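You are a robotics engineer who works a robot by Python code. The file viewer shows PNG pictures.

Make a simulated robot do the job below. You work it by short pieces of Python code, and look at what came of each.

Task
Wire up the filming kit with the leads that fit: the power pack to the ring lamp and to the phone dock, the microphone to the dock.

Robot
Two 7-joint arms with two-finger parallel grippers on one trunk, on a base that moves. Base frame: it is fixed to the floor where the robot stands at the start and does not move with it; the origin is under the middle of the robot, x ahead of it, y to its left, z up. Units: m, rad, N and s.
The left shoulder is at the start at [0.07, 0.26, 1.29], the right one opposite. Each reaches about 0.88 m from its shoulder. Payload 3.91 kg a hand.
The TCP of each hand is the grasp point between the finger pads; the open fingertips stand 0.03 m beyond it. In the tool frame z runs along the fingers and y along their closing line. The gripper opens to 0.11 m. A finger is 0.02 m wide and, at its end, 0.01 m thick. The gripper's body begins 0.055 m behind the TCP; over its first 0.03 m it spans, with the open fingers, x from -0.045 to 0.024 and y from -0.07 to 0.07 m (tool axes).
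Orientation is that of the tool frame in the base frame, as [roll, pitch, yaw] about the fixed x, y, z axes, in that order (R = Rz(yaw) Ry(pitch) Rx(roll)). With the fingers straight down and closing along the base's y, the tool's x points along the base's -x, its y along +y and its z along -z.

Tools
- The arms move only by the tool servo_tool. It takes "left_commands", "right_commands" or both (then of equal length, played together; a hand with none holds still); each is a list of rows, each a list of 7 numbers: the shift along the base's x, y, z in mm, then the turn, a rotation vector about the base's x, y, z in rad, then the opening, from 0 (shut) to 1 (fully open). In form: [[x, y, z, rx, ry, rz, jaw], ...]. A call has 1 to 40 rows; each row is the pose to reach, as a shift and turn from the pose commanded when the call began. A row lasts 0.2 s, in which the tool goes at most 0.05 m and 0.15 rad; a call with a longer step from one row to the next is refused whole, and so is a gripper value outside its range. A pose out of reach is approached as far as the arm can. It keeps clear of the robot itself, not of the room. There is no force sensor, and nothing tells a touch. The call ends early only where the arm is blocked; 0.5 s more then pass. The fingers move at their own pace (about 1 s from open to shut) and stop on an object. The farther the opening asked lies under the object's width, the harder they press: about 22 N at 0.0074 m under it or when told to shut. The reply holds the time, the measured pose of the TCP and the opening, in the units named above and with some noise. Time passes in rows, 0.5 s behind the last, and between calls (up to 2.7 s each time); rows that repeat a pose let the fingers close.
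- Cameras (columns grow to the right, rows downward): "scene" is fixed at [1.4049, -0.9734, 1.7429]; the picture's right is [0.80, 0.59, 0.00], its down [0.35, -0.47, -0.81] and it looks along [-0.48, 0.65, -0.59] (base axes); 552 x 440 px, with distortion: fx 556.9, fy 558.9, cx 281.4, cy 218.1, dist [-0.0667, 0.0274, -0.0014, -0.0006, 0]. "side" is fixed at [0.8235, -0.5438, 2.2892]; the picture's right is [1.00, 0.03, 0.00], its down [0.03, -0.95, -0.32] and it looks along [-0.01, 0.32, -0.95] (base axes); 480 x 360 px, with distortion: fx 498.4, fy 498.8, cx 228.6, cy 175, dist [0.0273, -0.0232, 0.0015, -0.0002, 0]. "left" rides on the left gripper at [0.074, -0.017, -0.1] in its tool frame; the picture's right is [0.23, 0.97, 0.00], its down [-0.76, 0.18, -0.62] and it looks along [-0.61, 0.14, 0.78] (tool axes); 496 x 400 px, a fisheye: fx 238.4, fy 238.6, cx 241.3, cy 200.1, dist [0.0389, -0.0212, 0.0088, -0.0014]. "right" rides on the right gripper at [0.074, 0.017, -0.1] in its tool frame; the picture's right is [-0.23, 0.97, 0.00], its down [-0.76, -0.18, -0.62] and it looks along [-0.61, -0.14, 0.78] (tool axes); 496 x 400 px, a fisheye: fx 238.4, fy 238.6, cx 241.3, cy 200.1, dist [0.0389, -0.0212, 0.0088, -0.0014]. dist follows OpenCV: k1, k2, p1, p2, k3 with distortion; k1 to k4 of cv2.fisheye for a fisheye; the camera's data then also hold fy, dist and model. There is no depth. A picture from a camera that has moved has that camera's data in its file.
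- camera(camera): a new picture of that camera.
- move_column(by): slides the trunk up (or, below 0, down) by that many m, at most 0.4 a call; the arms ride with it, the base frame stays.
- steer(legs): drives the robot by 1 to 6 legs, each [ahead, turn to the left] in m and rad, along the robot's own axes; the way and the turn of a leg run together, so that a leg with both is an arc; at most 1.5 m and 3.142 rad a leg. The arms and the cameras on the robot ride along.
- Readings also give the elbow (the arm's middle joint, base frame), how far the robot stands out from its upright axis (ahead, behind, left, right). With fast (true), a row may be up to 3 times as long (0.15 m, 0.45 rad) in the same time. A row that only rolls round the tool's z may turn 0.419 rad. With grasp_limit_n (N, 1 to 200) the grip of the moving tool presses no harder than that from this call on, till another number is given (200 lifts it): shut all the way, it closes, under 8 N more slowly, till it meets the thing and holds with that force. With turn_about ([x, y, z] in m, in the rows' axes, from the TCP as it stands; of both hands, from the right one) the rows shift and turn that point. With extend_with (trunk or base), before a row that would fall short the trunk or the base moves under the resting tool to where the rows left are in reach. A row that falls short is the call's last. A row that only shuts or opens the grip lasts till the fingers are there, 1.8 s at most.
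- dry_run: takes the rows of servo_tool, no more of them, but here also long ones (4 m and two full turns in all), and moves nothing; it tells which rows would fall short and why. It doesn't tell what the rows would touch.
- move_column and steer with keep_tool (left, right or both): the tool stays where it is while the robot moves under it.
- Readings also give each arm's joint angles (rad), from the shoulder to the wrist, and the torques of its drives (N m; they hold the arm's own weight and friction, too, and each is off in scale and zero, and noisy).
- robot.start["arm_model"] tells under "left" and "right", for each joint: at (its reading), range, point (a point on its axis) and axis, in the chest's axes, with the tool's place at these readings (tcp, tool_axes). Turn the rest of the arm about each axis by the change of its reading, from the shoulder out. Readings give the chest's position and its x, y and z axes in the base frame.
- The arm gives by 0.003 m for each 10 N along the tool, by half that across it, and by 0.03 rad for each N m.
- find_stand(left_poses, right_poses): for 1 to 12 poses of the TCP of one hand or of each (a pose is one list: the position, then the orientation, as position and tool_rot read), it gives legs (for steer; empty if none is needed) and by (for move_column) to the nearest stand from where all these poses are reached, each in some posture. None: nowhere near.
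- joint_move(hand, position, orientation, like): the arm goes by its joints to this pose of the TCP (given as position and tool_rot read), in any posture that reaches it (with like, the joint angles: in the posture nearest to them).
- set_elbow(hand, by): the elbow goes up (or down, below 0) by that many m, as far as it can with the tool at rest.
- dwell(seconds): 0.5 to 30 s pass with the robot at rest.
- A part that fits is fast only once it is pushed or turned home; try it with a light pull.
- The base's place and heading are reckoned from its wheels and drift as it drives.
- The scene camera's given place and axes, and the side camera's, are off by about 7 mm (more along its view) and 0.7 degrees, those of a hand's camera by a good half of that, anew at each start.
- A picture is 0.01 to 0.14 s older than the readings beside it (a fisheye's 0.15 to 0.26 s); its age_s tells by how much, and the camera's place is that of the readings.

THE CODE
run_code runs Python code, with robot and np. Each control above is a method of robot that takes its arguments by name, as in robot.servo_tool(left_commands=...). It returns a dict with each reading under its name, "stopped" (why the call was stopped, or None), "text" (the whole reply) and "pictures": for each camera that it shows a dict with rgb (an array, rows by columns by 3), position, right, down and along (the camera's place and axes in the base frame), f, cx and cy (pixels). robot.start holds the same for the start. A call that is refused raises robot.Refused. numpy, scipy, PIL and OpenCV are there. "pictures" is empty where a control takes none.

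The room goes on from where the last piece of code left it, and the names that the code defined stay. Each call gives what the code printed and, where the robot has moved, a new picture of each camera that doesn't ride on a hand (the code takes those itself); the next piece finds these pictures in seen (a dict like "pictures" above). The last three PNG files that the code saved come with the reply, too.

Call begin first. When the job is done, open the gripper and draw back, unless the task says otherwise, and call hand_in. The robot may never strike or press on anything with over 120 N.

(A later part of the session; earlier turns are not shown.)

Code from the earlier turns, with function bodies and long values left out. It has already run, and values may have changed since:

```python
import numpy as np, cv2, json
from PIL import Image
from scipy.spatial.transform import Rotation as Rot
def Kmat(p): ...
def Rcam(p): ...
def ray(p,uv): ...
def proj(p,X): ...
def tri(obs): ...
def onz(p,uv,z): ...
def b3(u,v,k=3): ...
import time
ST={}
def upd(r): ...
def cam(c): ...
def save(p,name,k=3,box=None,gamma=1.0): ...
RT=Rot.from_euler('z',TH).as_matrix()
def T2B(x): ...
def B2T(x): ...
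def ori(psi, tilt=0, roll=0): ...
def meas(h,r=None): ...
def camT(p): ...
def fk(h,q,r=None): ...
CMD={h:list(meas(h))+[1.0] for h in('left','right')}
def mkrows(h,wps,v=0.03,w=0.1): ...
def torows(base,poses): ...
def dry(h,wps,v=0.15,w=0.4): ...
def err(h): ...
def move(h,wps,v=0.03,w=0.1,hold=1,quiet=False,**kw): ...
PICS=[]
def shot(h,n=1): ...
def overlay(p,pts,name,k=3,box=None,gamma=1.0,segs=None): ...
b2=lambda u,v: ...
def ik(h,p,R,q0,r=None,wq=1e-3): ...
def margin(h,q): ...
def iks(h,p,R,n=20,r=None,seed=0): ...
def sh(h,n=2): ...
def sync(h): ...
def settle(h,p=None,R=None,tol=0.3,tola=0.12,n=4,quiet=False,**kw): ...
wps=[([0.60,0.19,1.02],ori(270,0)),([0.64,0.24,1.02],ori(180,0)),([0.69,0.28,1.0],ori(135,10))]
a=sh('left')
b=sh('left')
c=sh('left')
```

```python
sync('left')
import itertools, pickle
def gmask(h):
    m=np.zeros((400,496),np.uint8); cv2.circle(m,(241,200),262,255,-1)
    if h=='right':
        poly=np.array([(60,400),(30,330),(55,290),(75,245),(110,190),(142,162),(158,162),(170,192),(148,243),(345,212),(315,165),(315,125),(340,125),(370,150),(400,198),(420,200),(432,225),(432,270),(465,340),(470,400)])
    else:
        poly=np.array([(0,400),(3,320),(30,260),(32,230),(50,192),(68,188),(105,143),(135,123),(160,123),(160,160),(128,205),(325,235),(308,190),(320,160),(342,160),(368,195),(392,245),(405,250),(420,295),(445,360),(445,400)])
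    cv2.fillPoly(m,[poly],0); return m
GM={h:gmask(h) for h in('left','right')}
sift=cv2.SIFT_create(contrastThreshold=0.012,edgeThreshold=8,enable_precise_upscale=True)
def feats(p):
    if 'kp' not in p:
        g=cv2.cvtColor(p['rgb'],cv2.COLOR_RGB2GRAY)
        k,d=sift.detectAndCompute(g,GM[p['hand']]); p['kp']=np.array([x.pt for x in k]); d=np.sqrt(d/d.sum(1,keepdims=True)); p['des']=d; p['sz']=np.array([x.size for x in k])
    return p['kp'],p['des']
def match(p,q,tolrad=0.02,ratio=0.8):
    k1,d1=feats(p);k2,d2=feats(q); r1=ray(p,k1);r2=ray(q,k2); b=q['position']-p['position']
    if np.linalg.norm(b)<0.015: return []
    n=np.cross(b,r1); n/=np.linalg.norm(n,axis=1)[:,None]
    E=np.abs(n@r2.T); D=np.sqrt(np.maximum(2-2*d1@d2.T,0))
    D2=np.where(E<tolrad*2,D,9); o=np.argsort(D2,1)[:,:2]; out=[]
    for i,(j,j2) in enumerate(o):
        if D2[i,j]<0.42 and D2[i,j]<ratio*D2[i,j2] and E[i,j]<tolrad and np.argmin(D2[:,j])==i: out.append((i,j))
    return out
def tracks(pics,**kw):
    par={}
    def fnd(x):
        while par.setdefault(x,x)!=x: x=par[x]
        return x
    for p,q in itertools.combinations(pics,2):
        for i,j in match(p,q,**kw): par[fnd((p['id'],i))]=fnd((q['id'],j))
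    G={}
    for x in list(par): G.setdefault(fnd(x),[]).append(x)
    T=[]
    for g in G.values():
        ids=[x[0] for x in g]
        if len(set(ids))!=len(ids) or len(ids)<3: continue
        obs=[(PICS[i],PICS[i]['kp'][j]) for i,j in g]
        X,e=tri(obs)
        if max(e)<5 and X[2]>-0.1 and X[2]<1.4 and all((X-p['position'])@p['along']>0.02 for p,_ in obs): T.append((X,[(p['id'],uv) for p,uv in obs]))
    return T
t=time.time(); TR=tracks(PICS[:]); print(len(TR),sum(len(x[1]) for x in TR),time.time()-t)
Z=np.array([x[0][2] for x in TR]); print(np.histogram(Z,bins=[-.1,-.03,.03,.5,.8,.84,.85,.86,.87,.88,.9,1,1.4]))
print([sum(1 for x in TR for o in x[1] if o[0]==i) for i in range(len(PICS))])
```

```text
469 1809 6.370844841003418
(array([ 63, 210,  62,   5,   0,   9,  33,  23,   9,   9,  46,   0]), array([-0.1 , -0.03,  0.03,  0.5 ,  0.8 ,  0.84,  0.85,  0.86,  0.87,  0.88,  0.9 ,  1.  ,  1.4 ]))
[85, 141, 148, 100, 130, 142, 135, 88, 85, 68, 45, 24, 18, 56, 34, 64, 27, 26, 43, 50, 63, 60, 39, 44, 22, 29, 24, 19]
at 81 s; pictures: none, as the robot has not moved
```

```python
from scipy.sparse import lil_matrix
CAL={'left':np.zeros(6),'right':np.zeros(6)}
for p in PICS:
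    if 'raw' not in p: p['raw']=(p['position'].copy(),Rcam(p).copy())
def applycal(p,c=None):
    c=CAL[p['hand']] if c is None else c
    t0,R0=p['raw']; R=R0@Rot.from_rotvec(c[:3]).as_matrix()
    p['position']=t0+R0@c[3:]; p['right'],p['down'],p['along']=R[:,0],R[:,1],R[:,2]; return p
def fish(c,p):
    r=np.hypot(c[:,0],c[:,1]); th=np.arctan2(r,c[:,2]); k=p['dist']
    td=th*(1+k[0]*th**2+k[1]*th**4+k[2]*th**6+k[3]*th**8); s_=td/np.maximum(r,1e-12)
    return np.stack([p['cx']+p['f']*c[:,0]*s_,p['cy']+p['fy']*c[:,1]*s_],1)
def BA(TR,perpic=None,iters=25,fs=0.3):
    pi=np.array([o[0] for x in TR for o in x[1]]); uv=np.array([o[1] for x in TR for o in x[1]]); ti=np.array([i for i,x in enumerate(TR) for o in x[1]])
    hi=np.array([0 if PICS[i]['hand']=='left' else 1 for i in pi])
    t0=np.array([PICS[i]['raw'][0] for i in pi]); R0=np.array([PICS[i]['raw'][1] for i in pi])
    X=np.array([x[0] for x in TR]); nP=len(PICS) if perpic else 0
    c=np.r_[CAL['left'],CAL['right'],np.zeros(6*nP)]
    def res(cc,Xo):
        Y=np.einsum('nji,nj->ni',R0,Xo-t0)-cc[:,3:]
        Y=Rot.from_rotvec(-cc[:,:3]).apply(Y); return fish(Y,PICS[0])-uv
    sig=np.r_[np.tile([.01]*3+[.005]*3,2),np.tile([perpic[0]]*3+[perpic[1]]*3,nP) if perpic else []]
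    for it in range(iters):
        cc=c[:12].reshape(2,6)[hi]+(c[12:].reshape(-1,6)[pi] if perpic else 0); Xo=X[ti]; r=res(cc,Xo)
        Jc=np.stack([(res(cc+np.eye(6)[k]*1e-6,Xo)-r)/1e-6 for k in range(6)],2); Jx=np.stack([(res(cc,Xo+np.eye(3)[k]*1e-6)-r)/1e-6 for k in range(3)],2)
        e=np.linalg.norm(r,axis=1); f=max(fs,3*0.7**it); w=1/(1+(e/f)**2)/fs**2
        N=len(c); J=np.zeros((len(r),2,N))
        for k in range(6):
            J[np.arange(len(r)),:,hi*6+k]=Jc[:,:,k]
            if perpic: J[np.arange(len(r)),:,12+pi*6+k]=Jc[:,:,k]
        Jw=(J*w[:,None,None]); A=Jw.reshape(-1,N).T@J.reshape(-1,N)+np.diag(1/sig**2); g=Jw.reshape(-1,N).T@r.ravel()+c/sig**2
        V=np.zeros((len(X),3,3)); np.add.at(V,ti,np.einsum('nak,nal,n->nkl',Jx,Jx,w)); V+=np.eye(3)*1.0
        W=np.zeros((len(X),N,3)); np.add.at(W,ti,np.einsum('nak,nal->nkl',Jw,Jx)); gx=np.zeros((len(X),3)); np.add.at(gx,ti,np.einsum('nak,na,n->nk',Jx,r,w))
        Vi=np.linalg.inv(V); WV=W@Vi; S=A-np.einsum('nik,njk->ij',WV,W,optimize=True); dc=-np.linalg.solve(S,g-np.einsum('nik,nk->i',WV,gx))
        dX=-np.einsum('nkl,nl->nk',Vi,gx+np.einsum('nik,i->nk',W,dc)); c=c+dc; X=X+dX
    sd=np.sqrt(np.diag(np.linalg.inv(S)))
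    print('median err',np.median(e),'p90',np.percentile(e,90))
    for k,h in enumerate(('left','right')): print(h,np.degrees(c[6*k:6*k+3]).round(3),(c[6*k+3:6*k+6]*1e3).round(2),'sd',np.degrees(sd[6*k:6*k+3]).round(3),(sd[6*k+3:6*k+6]*1e3).round(2))
    return c,X,e,pi
c,X,e,pi=BA(TR)
print([round(float(np.median(e[pi==i])),2) for i in range(len(PICS))])
c2,X2,e2,pi=BA(TR,perpic=(0.002,0.001))
d=c2[12:].reshape(-1,6); print(np.c_[np.degrees(d[:,:3]),d[:,3:]*1e3].round(2))
print(np.sort(X[(X[:,2]>.84)&(X[:,2]<.88),2]))
```

```text
median err 0.24555734511043414 p90 1.5713325834876588
left [-0.092  0.389  0.144] [ 1.5   4.72 -2.81] sd [0.014 0.017 0.018] [0.14 0.32 0.32]
right [-0.078  0.205 -0.258] [ 4.73  2.41 -2.48] sd [0.023 0.025 0.024] [0.37 0.45 0.4 ]
[0.4, 0.34, 0.22, 0.18, 0.33, 0.28, 0.17, 0.19, 0.18, 0.3, 0.67, 0.2, 0.12, 0.27, 0.26, 0.27, 0.23, 0.24, 0.23, 0.25, 0.28, 0.24, 0.3, 0.26, 0.15, 0.39, 0.57, 0.16]
median err 0.1607295955311207 p90 1.2041084247705462
left [-0.05   0.308  0.238] [ 1.54  3.83 -1.19] sd [0.042 0.066 0.067] [0.38 1.05 1.16]
right [-0.01   0.191 -0.153] [ 4.38 -0.05 -0.52] sd [0.057 0.076 0.068] [0.67 1.25 1.11]
[[-0.15  0.01  0.06  0.58  0.57  0.45]
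 [ 0.06 -0.01 -0.    0.31 -0.15 -0.09]
 [ 0.07 -0.02 -0.06  0.18  0.34  0.46]
 [-0.06  0.02 -0.07 -0.13 -0.82  1.21]
 [ 0.   -0.06  0.02  0.17  0.93 -0.25]
 [ 0.01 -0.05  0.06 -0.99  0.75 -1.34]
 [ 0.   -0.03  0.01 -0.05 -0.19  0.19]
 [ 0.   -0.05  0.04 -0.89  0.21  0.66]
 [ 0.04 -0.02  0.   -0.61 -0.7   0.54]
 [ 0.04 -0.15  0.01 -0.04  0.6  -0.26]
 [-0.09  0.05 -0.04  0.05  0.61 -0.49]
 [ 0.04 -0.07  0.02 -0.32  0.06 -0.33]
 [ 0.04  0.05 -0.04 -0.02 -0.37  0.  ]
 [-0.03  0.01  0.02  1.16  0.11 -0.23]
 [ 0.01  0.09 -0.05  0.28 -0.22 -0.31]
 [ 0.05  0.02  0.03  0.41  0.32  0.25]
 [ 0.05  0.04 -0.04 -0.35 -0.14 -0.35]
 [ 0.    0.01  0.01  0.02  0.03 -0.16]
 [-0.    0.04 -0.04 -0.08 -1.08  0.2 ]
 [-0.06  0.04 -0.01  0.78  0.01 -0.51]
 [-0.05  0.01 -0.05  0.08  0.39 -0.08]
 [ 0.01  0.04 -0.05 -0.55  0.01 -0.24]
 [-0.1   0.06  0.05  0.64 -0.53  0.19]
 [ 0.04  0.07  0.05  0.24 -0.38 -0.07]
 [ 0.02 -0.03 -0.02 -0.29 -0.75  0.07]
 [ 0.04  0.03  0.04 -0.08 -0.26  0.66]
 [ 0.01 -0.03  0.   -0.76  0.36  0.78]
 [-0.   -0.02  0.03  0.53  0.43 -1.02]]
[0.8504 0.853  0.8566 0.8568 0.8569 0.8586 0.8588 0.8588 0.8589 0.8589 0.859  0.859  0.8591 0.8593 0.8593 0.8594 0.8597 0.8601 0.8608 0.8609 0.8612
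 0.8613 0.8614 0.8617 0.8622 0.8622 0.8624 0.8625 0.8627 0.8628 0.8629 0.8631 0.8633 0.8633 0.864  0.864  0.8642 0.8642 0.8643 0.8645 0.8646 0.8649
 0.865  0.865  0.8651 0.8656 0.8658 0.8659 0.8661 0.8661 0.8669 0.867  0.8677 0.8679 0.8684 0.8684 0.8686 0.8693 0.8694 0.8694 0.8699 0.8705 0.8723
 0.8723 0.8727 0.8747 0.8751 0.8753 0.8767 0.8768 0.8794 0.8794]
at 81 s; pictures: none, as the robot has not moved
```

```python
CAL={'left':c[:6].copy(),'right':c[6:12].copy()}
for p in PICS: applycal(p)
def shot(h,n=2):
    ps=[robot.camera(camera=h)['pictures'][h] for i in range(n)]
    p=camT(ps[-1]); p['hand']=h; p['tool']=meas(h) if h in CMD else None; p['id']=len(PICS); p['gap']=ST.get(h+'_finger_gap'); p['q']=ST.get(h+'_joint angles')
    p['raw']=(p['position'].copy(),Rcam(p).copy()); applycal(p)
    PICS.append(p); return p
def T(name,*o,k=2.5):
    X,e=tri([(PICS[o[i]],b3(o[i+1],o[i+2],k)) for i in range(0,len(o),3)]); print(name,X,e); return X
G={}
G['OUT']=T('OUT',2,548,436,3,586,483,10,1016,192)
G['LAMP']=T('LAMP',7,673,401,8,884,363,9,686,479,10,318,353)
G['PHONE']=T('PHONE',7,505,482,8,670,470,9,477,545,10,211,415)
G['CHARGE']=T('CHARGE',8,1148,461,10,686,480,11,666,464,12,665,517,13,637,326)
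G['SOUND']=T('SOUND',10,563,507,11,501,501,12,484,562,13,513,391)
G['POWER']=T('POWER',13,760,495,14,706,419,24,1141,656)
T('pack FL bot',7,760,307,8,957,243,10,406,273,11,252,165,12,156,222,13,276,153)
T('pack BL bot',10,533,428,11,453,385,12,420,440,13,458,302,14,375,237)
T('pack BL top',10,533,570,11,440,588,13,433,427,14,321,321)
T('pack FR top',10,141,541,13,82,466,14,49,403)
T('dock FL bot',10,737,427,11,738,391,12,750,426,13,697,261,14,587,168)
T('dock FR top',13,460,456,14,376,377)
T('dock FL top',11,764,500,13,718,328,14,594,203)
T('dock BL top',13,799,473,14,724,372)
T('lamp FL top',13,846,500,14,794,408)
T('lamp FL bot',13,823,433,14,773,353)
T('mic FR top',2,397,463,10,936,243,11,1050,68)
T('mic BR top',11,978,400,12,1036,437,13,870,184,14,703,35)
T('table corner',20,687,340,22,716,562,23,379,501,24,218,346)
```

```text
OUT [0.7918 0.0842 0.9017] [0.12, 0.27, 0.13]
LAMP [1.1282 0.0714 0.9031] [0.48, 1.06, 0.76, 0.66]
PHONE [1.217  0.0789 0.9039] [0.62, 1.18, 0.48, 0.65]
CHARGE [0.9827 0.255  0.904 ] [0.35, 0.85, 0.68, 0.12, 0.72]
SOUND [1.0675 0.2559 0.9021] [0.6, 0.8, 0.39, 0.04]
POWER [0.983  0.4452 0.8991] [0.38, 0.48, 0.17]
pack FL bot [1.0813 0.0702 0.8675] [1.13, 0.51, 0.74, 0.21, 0.41, 0.92]
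pack BL bot [1.0697 0.2057 0.8676] [0.95, 1.09, 0.52, 0.93, 0.68]
pack BL top [1.0693 0.2054 0.9702] [0.4, 1.97, 1.03, 0.6]
pack FR top [1.2683 0.0885 0.9682] [0.13, 0.63, 0.6]
dock FL bot [0.9419 0.2596 0.8679] [0.62, 1.01, 1.32, 0.49, 1.26]
dock FR top [1.1101 0.2602 0.9275] [0.04, 0.04]
dock FL top [0.9421 0.2606 0.9309] [0.45, 1.07, 0.73]
dock BL top [0.9435 0.388  0.9358] [0.12, 0.1]
lamp FL top [0.9225 0.4464 0.9303] [0.68, 0.71]
lamp FL bot [0.9216 0.4523 0.8614] [0.56, 0.57]
mic FR top [0.8482 0.085  0.9296] [0.5, 1.1, 2.54]
mic BR top [0.8499 0.2219 0.9314] [1.82, 2.59, 0.99, 2.56]
table corner [0.5388 0.0369 0.8583] [0.46, 0.96, 0.46, 1.79]
at 81 s; pictures: none, as the robot has not moved
```

```python
def ortho(p,origin,ex,ey,w,h,res=0.0002,interp=cv2.INTER_CUBIC):
    # picture of plane: centre origin, ex to the right, ey up
    nx,ny=int(round(w/res)),int(round(h/res))
    xs=(np.arange(nx)-(nx-1)/2)*res; ys=-(np.arange(ny)-(ny-1)/2)*res
    X=np.array(origin)+xs[None,:,None]*np.array(ex)+ys[:,None,None]*np.array(ey)
    uv=proj(p,X.reshape(-1,3)).reshape(ny,nx,2).astype(np.float32)
    return cv2.remap(p['rgb'],uv[...,0],uv[...,1],interp)
def grid(im,res,step=0.01,col=(0,160,0)):
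    im=im.copy(); ny,nx=im.shape[:2]; n=step/res
    for i in range(-40,41):
        for j in range(-40,41):
            x=(nx-1)/2+i*n;y=(ny-1)/2+j*n
            if 0<=x<nx and 0<=y<ny: cv2.drawMarker(im,(int(round(x)),int(round(y))),(255,0,255) if i==0 and j==0 else col,cv2.MARKER_CROSS,5,1)
    return im
def tile(ims,nc):
    H=max(i.shape[0] for i in ims);W=max(i.shape[1] for i in ims)
    ims=[cv2.copyMakeBorder(i,0,H-i.shape[0]+3,0,W-i.shape[1]+3,cv2.BORDER_CONSTANT) for i in ims]
    while len(ims)%nc: ims.append(np.zeros_like(ims[0]))
    return np.vstack([np.hstack(ims[i:i+nc]) for i in range(0,len(ims),nc)])
def wr(a,n): Image.fromarray(a).save(n)
EX,EY,EZ=np.eye(3)
wr(tile([grid(ortho(PICS[i],[0.63,0.20,0.870],EX,EY,0.16,0.18,0.00025),0.00025) for i in (21,22,23,25)],2),'a.png')
wr(tile([grid(ortho(PICS[i],[0.70,0.41,0.869],EX,EY,0.12,0.12,0.0002),0.0002) for i in (14,25,26,27)],2),'b.png')
wr(tile([grid(ortho(PICS[i],G[k],EX,EZ,0.06,0.05,0.00015),0.00015,0.005) for i,k in ((3,'OUT'),(9,'LAMP'),(8,'PHONE'),(12,'CHARGE'),(12,'SOUND'),(14,'POWER'))],3),'c.png')
```

```text
at 81 s; pictures: a.png, b.png, c.png
```

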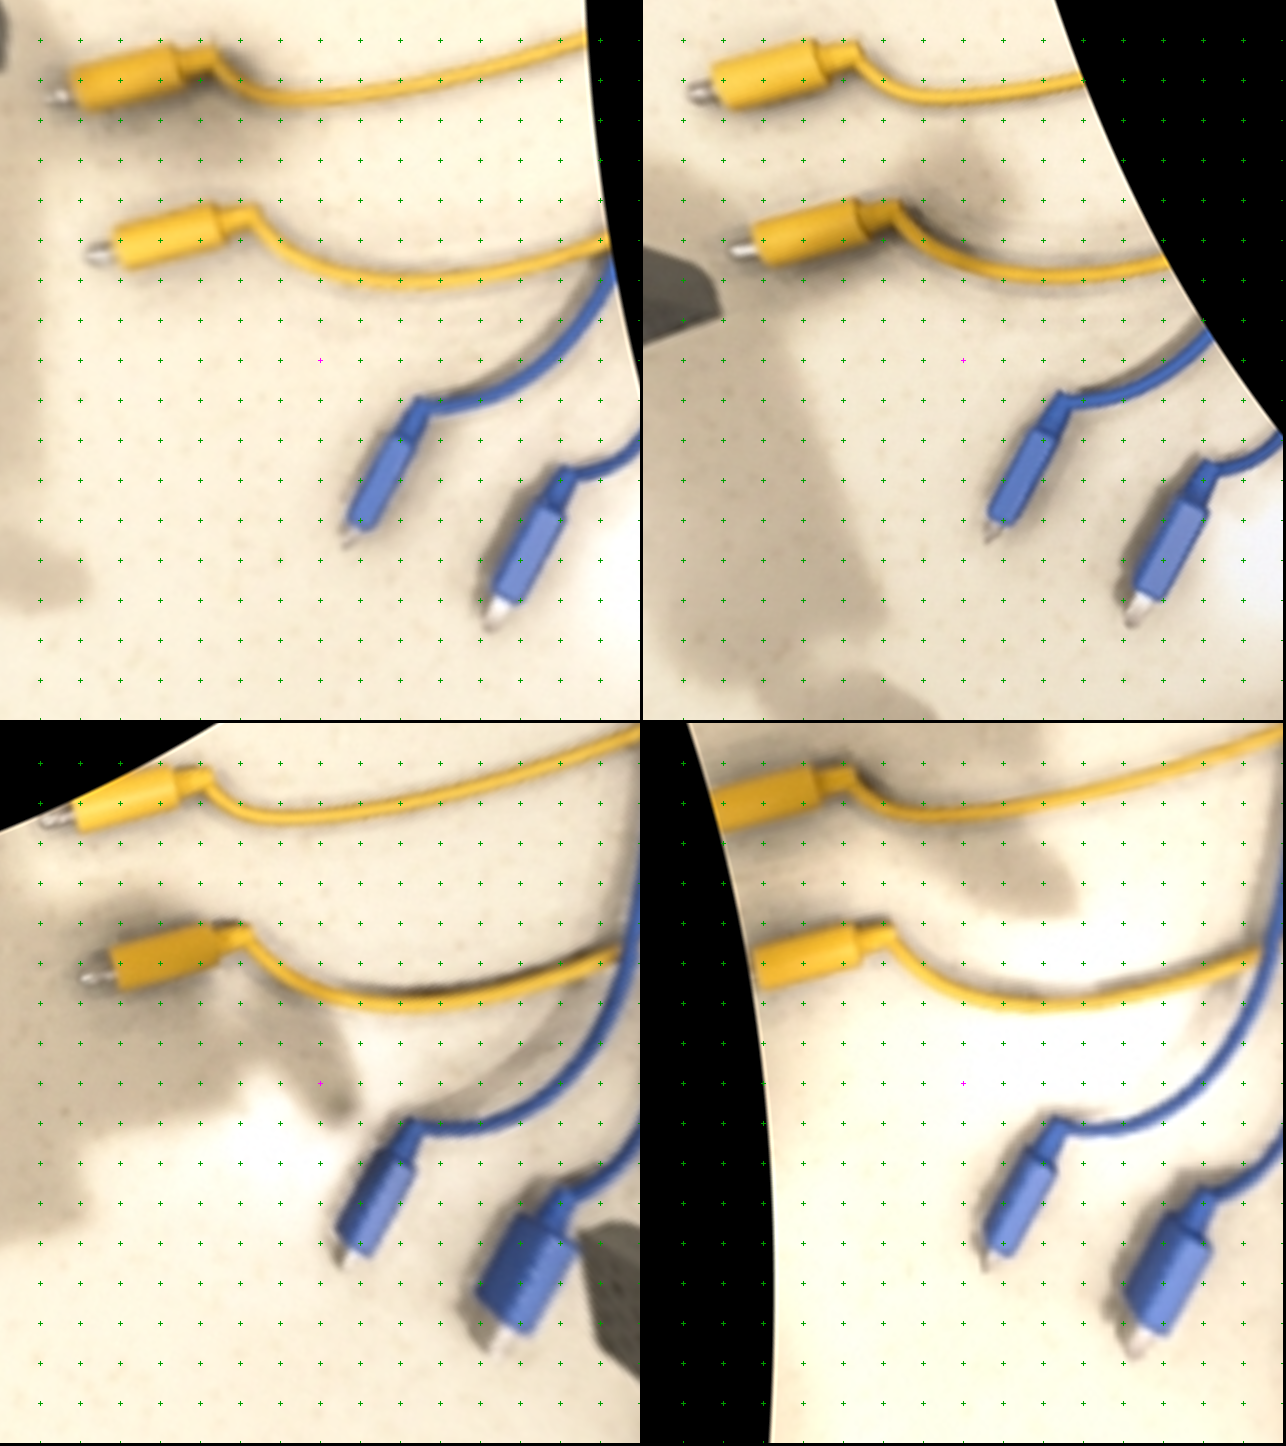

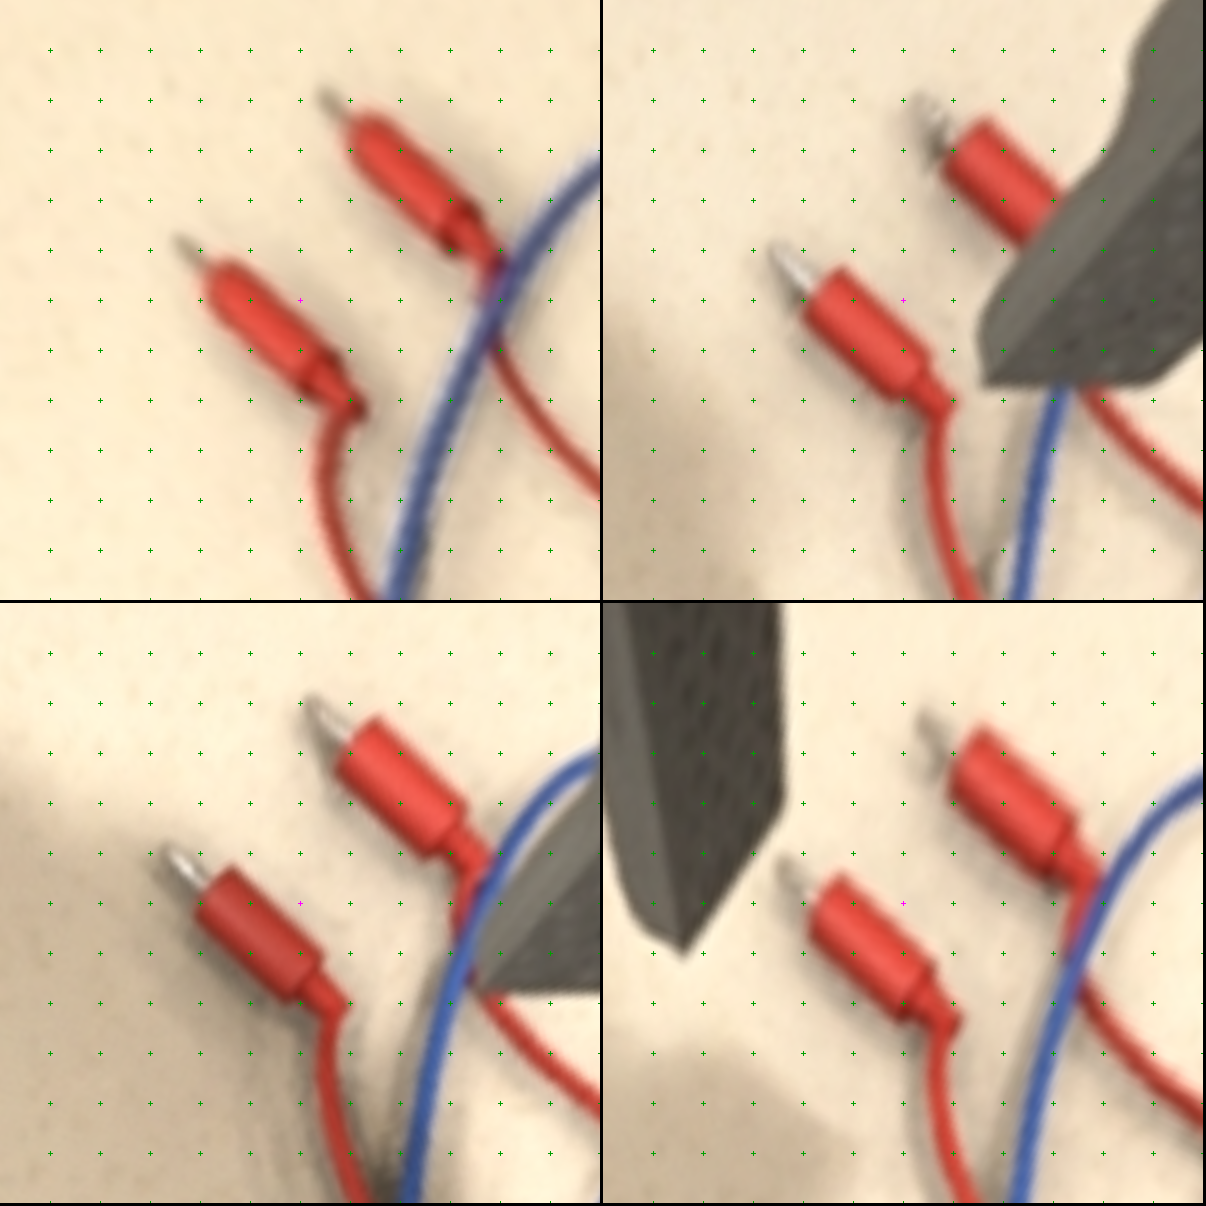

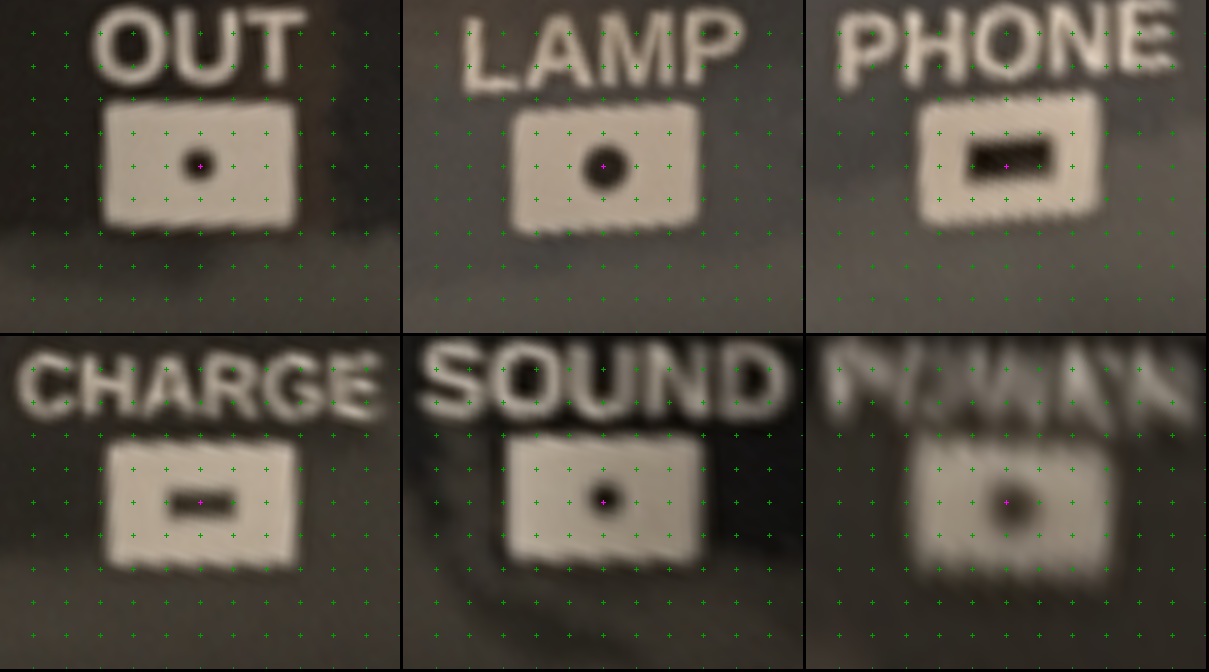

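```python
sync('left')
move('left',[([0.66,0.18,1.02],ori(410,0))])
def pe(h): 
    e=err(h); return np.r_[e[0],e[1]].round(2)
for i in range(4):
    upd(robot.dwell(seconds=1.0)); print('dwell',pe('left'))
p0=CMD['left'][0].copy()
for ax in (0,1,2):
    for d in (0.3,0.6,0.9,1.2,0.9,0.6,0.3,0):
        move('left',[(p0+np.eye(3)[ax]*d/1000,)],hold=0,quiet=True); print(ax,d,((meas('left')[0]-p0)*1000).round(2),pe('left')[3:],ST['time_s'],ST['chest position'][2])
```

```text
left at [0.6586 0.1818 1.0212] err mm [-1.4  1.8  1.2] deg [ 0.2  -0.21  0.15] gap 0.1099 q [1.801, 0.508, -2.019, 1.44, -1.258, 0.243, 1.857] t 82.8
dwell [-1.23  2.1   1.    0.2  -0.21  0.15]
dwell [-1.33  2.07  1.1   0.2  -0.21  0.15]
dwell [-1.33  2.07  1.1   0.2  -0.21  0.15]
dwell [-1.33  2.07  1.1   0.2  -0.21  0.15]
0 0.3 [0.02 1.14 0.2 ] [ 0.2  -0.21  0.15] 87.3 1.2805
0 0.6 [-0.14  0.98  2.1 ] [ 0.2  -0.21  0.15] 87.8 1.2805
0 0.9 [-0.14  0.98  2.1 ] [ 0.2  -0.21  0.15] 88.3 1.2805
0 1.2 [-0.14  0.98  2.1 ] [ 0.2  -0.21  0.15] 88.5 1.2805
0 0.9 [-0.14  0.98  2.1 ] [ 0.2  -0.21  0.15] 88.8 1.2805
0 0.6 [-0.14  0.98  2.1 ] [ 0.2  -0.21  0.15] 89.1 1.2805
0 0.3 [-1.34  0.8   1.8 ] [ 0.2  -0.21  0.15] 89.7 1.2805
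0 0 [-1.34  0.8   1.8 ] [ 0.2  -0.21  0.15] 89.9 1.2805
1 0.3 [-1.34  0.8   1.8 ] [ 0.2  -0.21  0.15] 90.2 1.2805
1 0.6 [-0.96  0.61  2.7 ] [ 0.2  -0.21  0.15] 90.6 1.2805
1 0.9 [-0.96  0.61  2.7 ] [ 0.2  -0.21  0.15] 90.9 1.2805
1 1.2 [-0.96  0.61  2.7 ] [ 0.2  -0.21  0.15] 91.2 1.2805
1 0.9 [-0.87  0.64  2.7 ] [ 0.2  -0.21  0.15] 91.5 1.2805
1 0.6 [-2.39  0.15  2.  ] [ 0.2  -0.21  0.15] 92.2 1.2805
1 0.3 [-0.74  0.58  2.3 ] [ 0.2  -0.21  0.15] 92.5 1.2805
1 0 [-0.52  0.23  1.2 ] [ 0.2  -0.21  0.15] 93.3 1.2805
2 0.3 [-0.65  0.29  1.2 ] [ 0.2  -0.21  0.15] 93.6 1.2805
2 0.6 [-1.74 -0.58  3.4 ] [ 0.2  -0.21  0.15] 94.3 1.2805
2 0.9 [-1.67 -0.14  3.1 ] [ 0.2  -0.21  0.15] 94.7 1.2805
2 1.2 [-1.73 -0.27  3.1 ] [ 0.2  -0.21  0.15] 95.0 1.2805
2 0.9 [-1.64 -0.24  3.  ] [ 0.2  -0.21  0.15] 95.3 1.2805
2 0.6 [-1.64 -0.24  3.1 ] [ 0.2  -0.21  0.15] 95.6 1.2805
2 0.3 [-1.64 -0.24  3.1 ] [ 0.2  -0.21  0.15] 95.9 1.2805
2 0 [-1.72  0.68  0.7 ] [ 0.2  -0.21  0.15] 96.5 1.2805
at 96 s; pictures: scene, side
```

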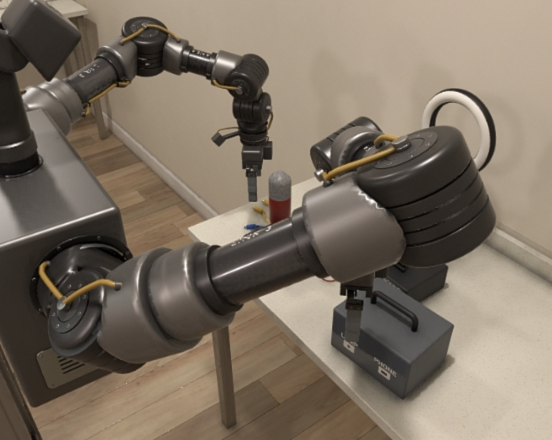

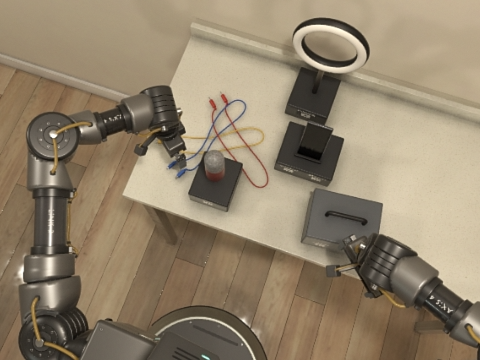

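```python
for p in PICS[2:12]:
    t,R=p['tool']; print(p['hand'],((p['raw'][0]-t)@R*1000).round(2), Rot.from_matrix(R.T@p['raw'][1]).as_rotvec(degrees=True).round(2))
move('left',[([0.68,0.24,0.95],)])
p0=CMD['left'][0].copy(); ref=sh('left')
def shift_on_plane(ref,p,origin,ex,ey,w,h,res=0.0005):
    q=dict(p); 
    for k in('position','right','down','along'): q[k]=ref[k]
    A=cv2.cvtColor(ortho(ref,origin,ex,ey,w,h,res),cv2.COLOR_RGB2GRAY).astype(np.float32); B=cv2.cvtColor(ortho(q,origin,ex,ey,w,h,res),cv2.COLOR_RGB2GRAY).astype(np.float32)
    M=np.eye(2,3,dtype=np.float32); cc,M=cv2.findTransformECC(A,B,M,cv2.MOTION_TRANSLATION,(3,100,1e-6),None,3)
    return -np.array([M[0,2],-M[1,2]])*res*1000
for ax in (0,1):
    for d in (0.3,0.6,0.9,1.2,2.0,1.2,0.9,0.6,0.3,0):
        move('left',[(p0+np.eye(3)[ax]*d/1000,)],hold=0,quiet=True); p=sh('left')
        print(ax,d,'read',((meas('left')[0]-ref['tool'][0])*1000).round(2),'cam',((p['position']-ref['position'])*1000).round(2),'seen',shift_on_plane(ref,p,[0.70,0.25,0.867],EX,EY,0.07,0.07).round(2),p['q'])
        PICS.pop()
```

```text
left [  72.58  -16.45 -100.12] [-32.54 -25.86  73.89]
left [  72.24  -15.22 -101.2 ] [-32.39 -25.58  73.95]
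left [  74.44  -16.07 -100.04] [-32.58 -25.81  73.79]
left [ 73.89 -15.03 -99.39] [-32.45 -25.85  73.83]
left [  72.97  -15.13 -100.11] [-32.56 -25.74  73.78]
right [  73.23   17.1  -100.26] [-27.51 -34.55  98.74]
right [  72.44   18.01 -101.93] [-27.56 -34.52  98.71]
right [  73.38   16.29 -100.69] [-27.62 -34.59  98.67]
right [ 75.44  16.13 -99.94] [-27.41 -34.53  98.75]
right [  73.09   17.06 -102.17] [-27.49 -34.53  98.7 ]
left at [0.6787 0.2405 0.9502] err mm [-1.3  0.5  0.2] deg [ 0.12 -0.3   0.09] gap 0.1099 q [1.635, 0.302, -2.094, 0.981, -1.168, 0.328, 1.662] t 97.8
0 0.3 read [ 0.25 -0.13  0.4 ] cam [ 0.61 -0.86  1.8 ] seen [0.05 0.26] [1.637, 0.304, -2.093, 0.99, -1.169, 0.319, 1.667]
0 0.6 read [ 0.25 -0.13  0.4 ] cam [ 0.58 -0.76  1.7 ] seen [0.1  0.26] [1.637, 0.304, -2.093, 0.99, -1.169, 0.319, 1.667]
0 0.9 read [ 0.25 -0.13  0.4 ] cam [ 0.58 -0.76  1.7 ] seen [0.11 0.27] [1.637, 0.304, -2.093, 0.99, -1.169, 0.319, 1.667]
0 1.2 read [ 0.44 -0.38  0.5 ] cam [ 2.56 -1.71  1.21] seen [0.15 0.19] [1.639, 0.305, -2.091, 0.995, -1.171, 0.316, 1.67]
0 2.0 read [ 0.44 -0.38  0.5 ] cam [ 2.56 -1.71  1.21] seen [0.14 0.22] [1.639, 0.305, -2.091, 0.995, -1.171, 0.316, 1.67]
0 1.2 read [ 0.44 -0.38  0.5 ] cam [ 2.56 -1.71  1.21] seen [0.13 0.22] [1.639, 0.305, -2.091, 0.995, -1.171, 0.316, 1.67]
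0 0.9 read [ 0.44 -0.38  0.5 ] cam [ 2.56 -1.71  1.21] seen [0.15 0.22] [1.639, 0.305, -2.091, 0.995, -1.171, 0.316, 1.67]
0 0.6 read [-0.62 -1.67  0.8 ] cam [ 1.29 -2.01  2.1 ] seen [ 0.26 -0.24] [1.639, 0.309, -2.089, 1.0, -1.171, 0.314, 1.672]
0 0.3 read [ 1.1  -0.49  1.2 ] cam [ 1.19 -2.04  2.1 ] seen [ 0.31 -0.37] [1.639, 0.309, -2.089, 0.998, -1.171, 0.316, 1.67]
0 0 read [ 1.1  -0.49  1.2 ] cam [ 1.19 -2.04  2.2 ] seen [ 0.33 -0.38] [1.639, 0.309, -2.089, 0.998, -1.171, 0.316, 1.67]
1 0.3 read [ 1.1  -0.49  1.2 ] cam [ 1.19 -2.04  2.2 ] seen [ 0.34 -0.4 ] [1.639, 0.309, -2.089, 0.998, -1.171, 0.316, 1.67]
1 0.6 read [ 1.17 -0.04  1.1 ] cam [ 1.68 -0.29  1.1 ] seen [ 0.49 -0.43] [1.637, 0.304, -2.093, 0.986, -1.171, 0.325, 1.66]
1 0.9 read [1.14 0.05 1.1 ] cam [ 1.69 -0.29  1.2 ] seen [ 0.51 -0.34] [1.637, 0.304, -2.093, 0.986, -1.171, 0.325, 1.66]
1 1.2 read [-0.86 -0.28  0.8 ] cam [1.63 0.22 1.2 ] seen [ 0.53 -0.02] [1.637, 0.302, -2.094, 0.983, -1.171, 0.326, 1.658]
1 2.0 read [0.46 1.83 1.3 ] cam [1.09 1.21 1.09] seen [0.44 1.29] [1.635, 0.3, -2.096, 0.974, -1.171, 0.33, 1.656]
1 1.2 read [0.43 1.92 1.1 ] cam [1.09 1.2  0.99] seen [0.29 1.33] [1.635, 0.3, -2.094, 0.974, -1.169, 0.33, 1.656]
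1 0.9 read [ 0.41 -0.29  1.4 ] cam [ 0.87 -0.45  1.4 ] seen [0.15 0.45] [1.635, 0.305, -2.091, 0.986, -1.171, 0.323, 1.663]
1 0.6 read [ 0.41 -0.29  1.4 ] cam [ 0.87 -0.45  1.4 ] seen [0.18 0.45] [1.635, 0.305, -2.091, 0.986, -1.171, 0.323, 1.663]
1 0.3 read [ 0.41 -0.29  1.4 ] cam [ 0.87 -0.45  1.4 ] seen [0.19 0.45] [1.635, 0.305, -2.091, 0.986, -1.171, 0.323, 1.663]
1 0 read [-1.53 -1.44  2.3 ] cam [ 1.48 -0.67  2.2 ] seen [ 0.38 -0.28] [1.639, 0.309, -2.089, 0.995, -1.173, 0.318, 1.667]
at 115 s; pictures: scene, side
```

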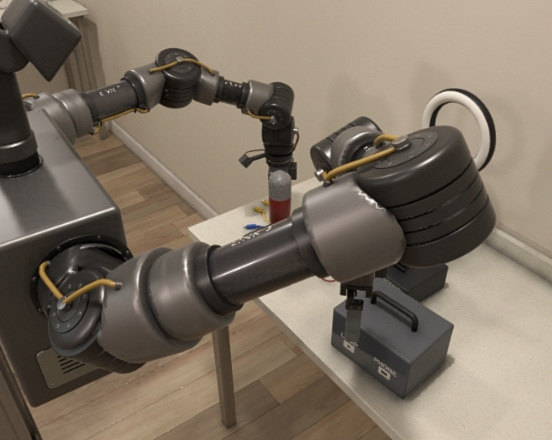

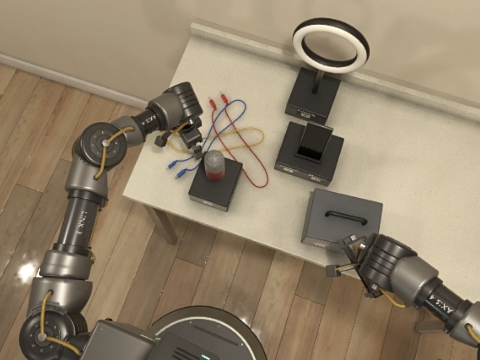

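```python
def pnp_plane(ref,p,origin,w,h,res=0.0004):
    # true camera shift (3D, no turn) and full 6D from a table patch
    q=dict(p)
    for k in('position','right','down','along'): q[k]=ref[k]
    A=cv2.cvtColor(ortho(ref,origin,EX,EY,w,h,res),cv2.COLOR_RGB2GRAY).astype(np.float32); B=cv2.cvtColor(ortho(q,origin,EX,EY,w,h,res),cv2.COLOR_RGB2GRAY).astype(np.float32)
    M=np.eye(2,3,dtype=np.float32); cc,M=cv2.findTransformECC(A,B,M,cv2.MOTION_AFFINE,(3,200,1e-7),None,3)
    cx,cy=(A.shape[1]-1)/2,(A.shape[0]-1)/2; d=M@np.array([cx,cy,1])-[cx,cy]
    return np.r_[-d[0]*res*1000,d[1]*res*1000,(1-np.sqrt(np.linalg.det(M[:,:2])))*190]
org=[0.70,0.25,0.867]
for d in (0,0,0.5,1.0,1.5,2.0,1.5,1.0,0.5,0,-0.5,-1):
    move('left',[(p0+[d/1000,-0.008,0],),(p0+[d/1000,-0.008,0],),(p0+[d/1000,0,0],)],v=0.004,hold=1,quiet=True); p=shot('left')
    print(d,'read',((meas('left')[0]-ref['tool'][0])*1000).round(2),'seen',pnp_plane(ref,p,org,0.07,0.07).round(2),p['q'],ST['time_s'])
    PICS.pop()
```

```text
0 read [-2.19 -1.02  1.7 ] seen [ 0.42 -0.54  0.02] [1.635, 0.309, -2.086, 0.986, -1.175, 0.319, 1.66] 116.7
0 read [-1.75 -1.4   1.6 ] seen [ 0.44 -2.03 -1.83] [1.628, 0.309, -2.082, 0.986, -1.173, 0.312, 1.66] 118.1
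0.5 read [-1.54 -1.75  1.8 ] seen [ 0.48 -1.66 -1.09] [1.627, 0.305, -2.079, 0.981, -1.178, 0.312, 1.655] 119.6
1.0 read [-0.02 -2.21  0.8 ] seen [ 0.75 -2.88 -2.89] [1.627, 0.307, -2.075, 0.984, -1.183, 0.311, 1.651] 121.2
1.5 read [ 0.14 -2.06  1.1 ] seen [ 1.24 -2.26 -1.7 ] [1.628, 0.307, -2.075, 0.984, -1.183, 0.311, 1.651] 122.8
2.0 read [ 0.27 -1.49  0.5 ] seen [ 1.17 -2.9  -2.68] [1.627, 0.305, -2.075, 0.983, -1.183, 0.311, 1.649] 124.4
1.5 read [ 0.51 -2.57  2.8 ] seen [ 1.08 -3.35 -2.35] [1.641, 0.297, -2.115, 0.988, -1.161, 0.34, 1.67] 126.0
1.0 read [ 0.47 -0.48  1.6 ] seen [ 1.14 -2.3  -1.21] [1.639, 0.298, -2.108, 0.986, -1.162, 0.337, 1.667] 127.5
0.5 read [ 0.32 -0.    1.7 ] seen [ 1.14 -2.14 -0.72] [1.637, 0.3, -2.103, 0.984, -1.166, 0.333, 1.667] 129.1
0 read [-0.74 -0.97  1.9 ] seen [ 0.03 -2.43 -2.08] [1.635, 0.302, -2.1, 0.983, -1.168, 0.332, 1.665] 130.5
-0.5 read [-1.18 -1.22  1.4 ] seen [-0.2  -2.05 -2.11] [1.634, 0.304, -2.096, 0.981, -1.171, 0.328, 1.662] 132.1
-1 read [-1.74 -0.14  0.8 ] seen [-1.03 -1.71 -2.17] [1.632, 0.304, -2.093, 0.976, -1.175, 0.328, 1.655] 133.6
at 134 s; pictures: scene, side
```

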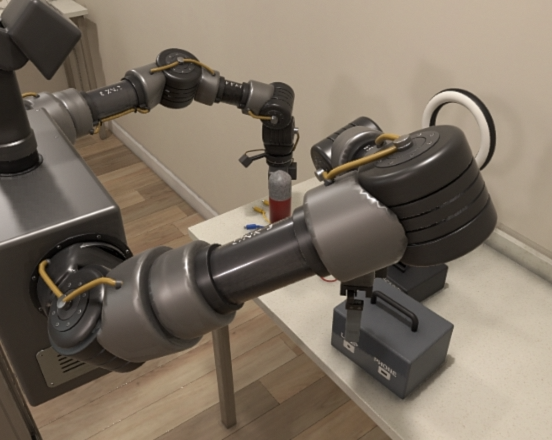

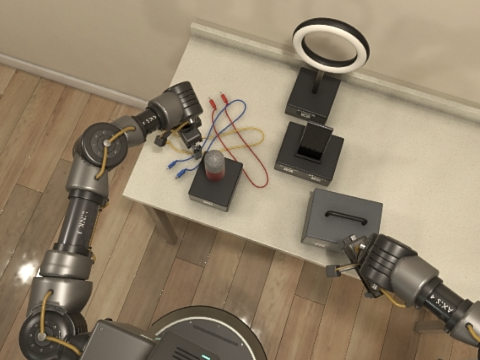

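```python
import cv2
OFF=np.zeros(3)
def meas(h,r=None):
    r=r or ST
    return B2T(r[h+'_position'])+OFF, RT.T@Rot.from_euler('xyz',r[h+'_tool_rot']).as_matrix()
def camT(p):
    q=dict(p)
    for k in('position','right','down','along'): q[k]=B2T(p[k])
    q['position']=q['position']+OFF
    return q
_fk=fk
def fk(h,q,r=None):
    P,R,A=_fk(h,q,r); return P+OFF,R,A
move('left',[([0.64,0.18,1.10],ori(360,0)),([0.62,0.08,1.15],ori(290,0))])
move('left',[([0.62,0.05,1.15],ori(200,0))])
r=upd(robot.steer(legs=[[0.20,0]])); print(r['text'])
upd(robot.dwell(seconds=1.5)); sync('left'); sync('right')
a=shot('left'); b=shot('right')
overlay(a,G.values(),'a.png',2); overlay(b,G.values(),'b.png',2)
```

```text
left at [0.6191 0.0804 1.1499] err mm [-0.9  0.4 -0.1] deg [-0.07  0.19 -0.01] gap 0.11 q [2.29, 0.668, -2.248, 1.946, -1.199, 0.438, 0.005] t 138.7
left at [0.6201 0.0503 1.1509] err mm [0.1 0.3 0.9] deg [0.37 0.08 0.21] gap 0.11 q [2.337, 0.709, -2.258, 2.079, -1.175, 0.414, -1.475] t 142.3
time_s: 144.6
left_position: [0.6773, 0.0453, 1.1507]
left_tool_rot: [-3.137, -0.001, 0.036]
left_finger_gap: 0.11
left_joint angles: [2.337, 0.707, -2.257, 2.077, -1.176, 0.415, -1.482]
left_joint torques: [14.59, -5.21, 5.74, -5.2, -0.12, -0.19, -0.13]
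left_elbow: [0.4586, -0.0403, 1.482]
right_position: [1.2147, -0.1837, 1.1287]
right_tool_rot: [3.138, 0.007, -2.666]
right_finger_gap: 0.11
right_joint angles: [2.257, 0.651, -2.175, 2.19, -1.14, 0.339, -2.536]
right_joint torques: [16.75, -3.6, 6.67, -2.41, 0.04, -0.07, 0.0]
right_elbow: [1.3605, -0.361, 1.4699]
trunk travel left (down, up): [-0.795, 0.145]
robot x, y, heading: [0.8014, -0.4992, 1.201]
stands out: [0.529, 0.284, 0.568, 0.548]
chest position: [0.8041, -0.4981, 1.2855]
chest axes: [[0.3602, 0.9329, 0.0007], [-0.9329, 0.3602, 0.0], [-0.0003, -0.0006, 1.0]]
at 146 s; pictures: scene, side, a.png, b.png
```

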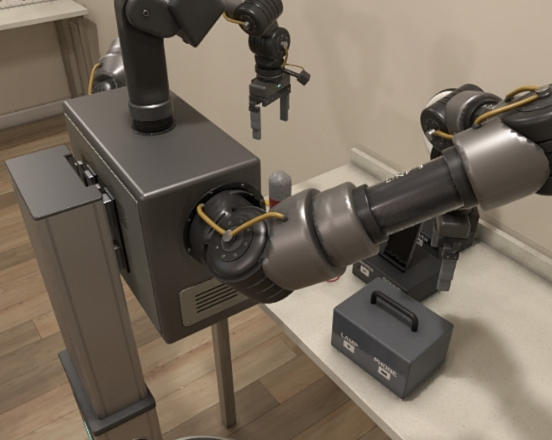

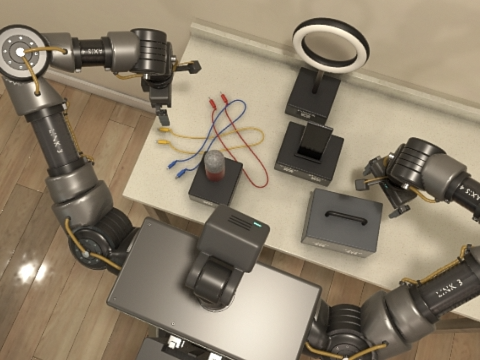

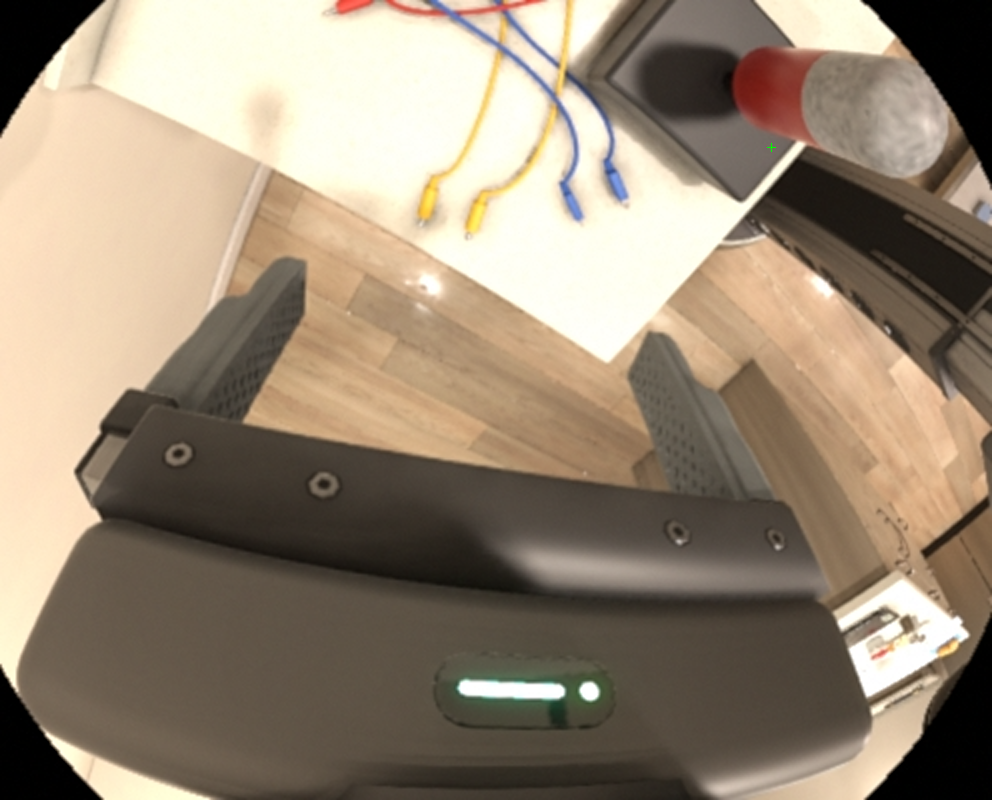

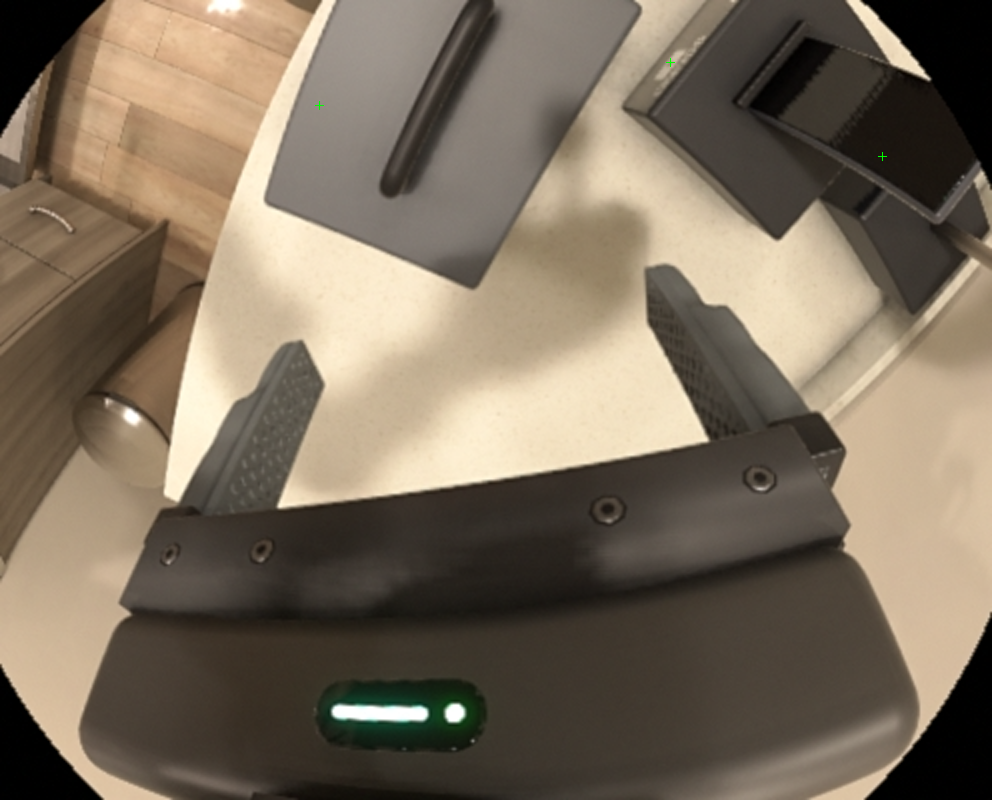

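```python
wps=[([0.64,0.30,1.15],ori(290,0)),([0.68,0.38,1.15],ori(360,20))]
print(dry('left',wps))
move('left',wps); sh('left')
w=[([0.74,0.42,1.13],ori(360,55))]; print(dry('left',w))
move('left',w); a=sh('left')
w=[([0.78,0.42,1.0],ori(365,35))]; print(dry('left',w))
move('left',w); b=sh('left')
for x,n in((a,'a'),(b,'b')): overlay(x,G.values(),n+'.png',2.5,(0,0,496,300)); print(x['id'])
```

```text
every row is in reach
left at [0.6809 0.3793 1.1498] err mm [ 0.9 -0.7 -0.2] deg [-0.03 -0.05 -0.12] gap 0.11 q [1.984, 0.656, -1.93, 1.463, -1.215, 0.559, 0.941] t 153.0
every row is in reach
left at [0.7408 0.423  1.1304] err mm [0.8 3.  0.4] deg [ 0.15  0.11 -0.24] gap 0.11 q [1.649, 0.735, -1.684, 1.3, -0.794, 0.784, 0.953] t 155.5
every row is in reach
left at [0.7813 0.4205 0.9996] err mm [ 1.3  0.5 -0.4] deg [-0.08  0.04  0.05] gap 0.11 q [1.545, 0.559, -1.796, 1.306, -0.826, 0.401, 1.016] t 157.7
32
33
at 158 s; pictures: scene, side, a.png, b.png
```

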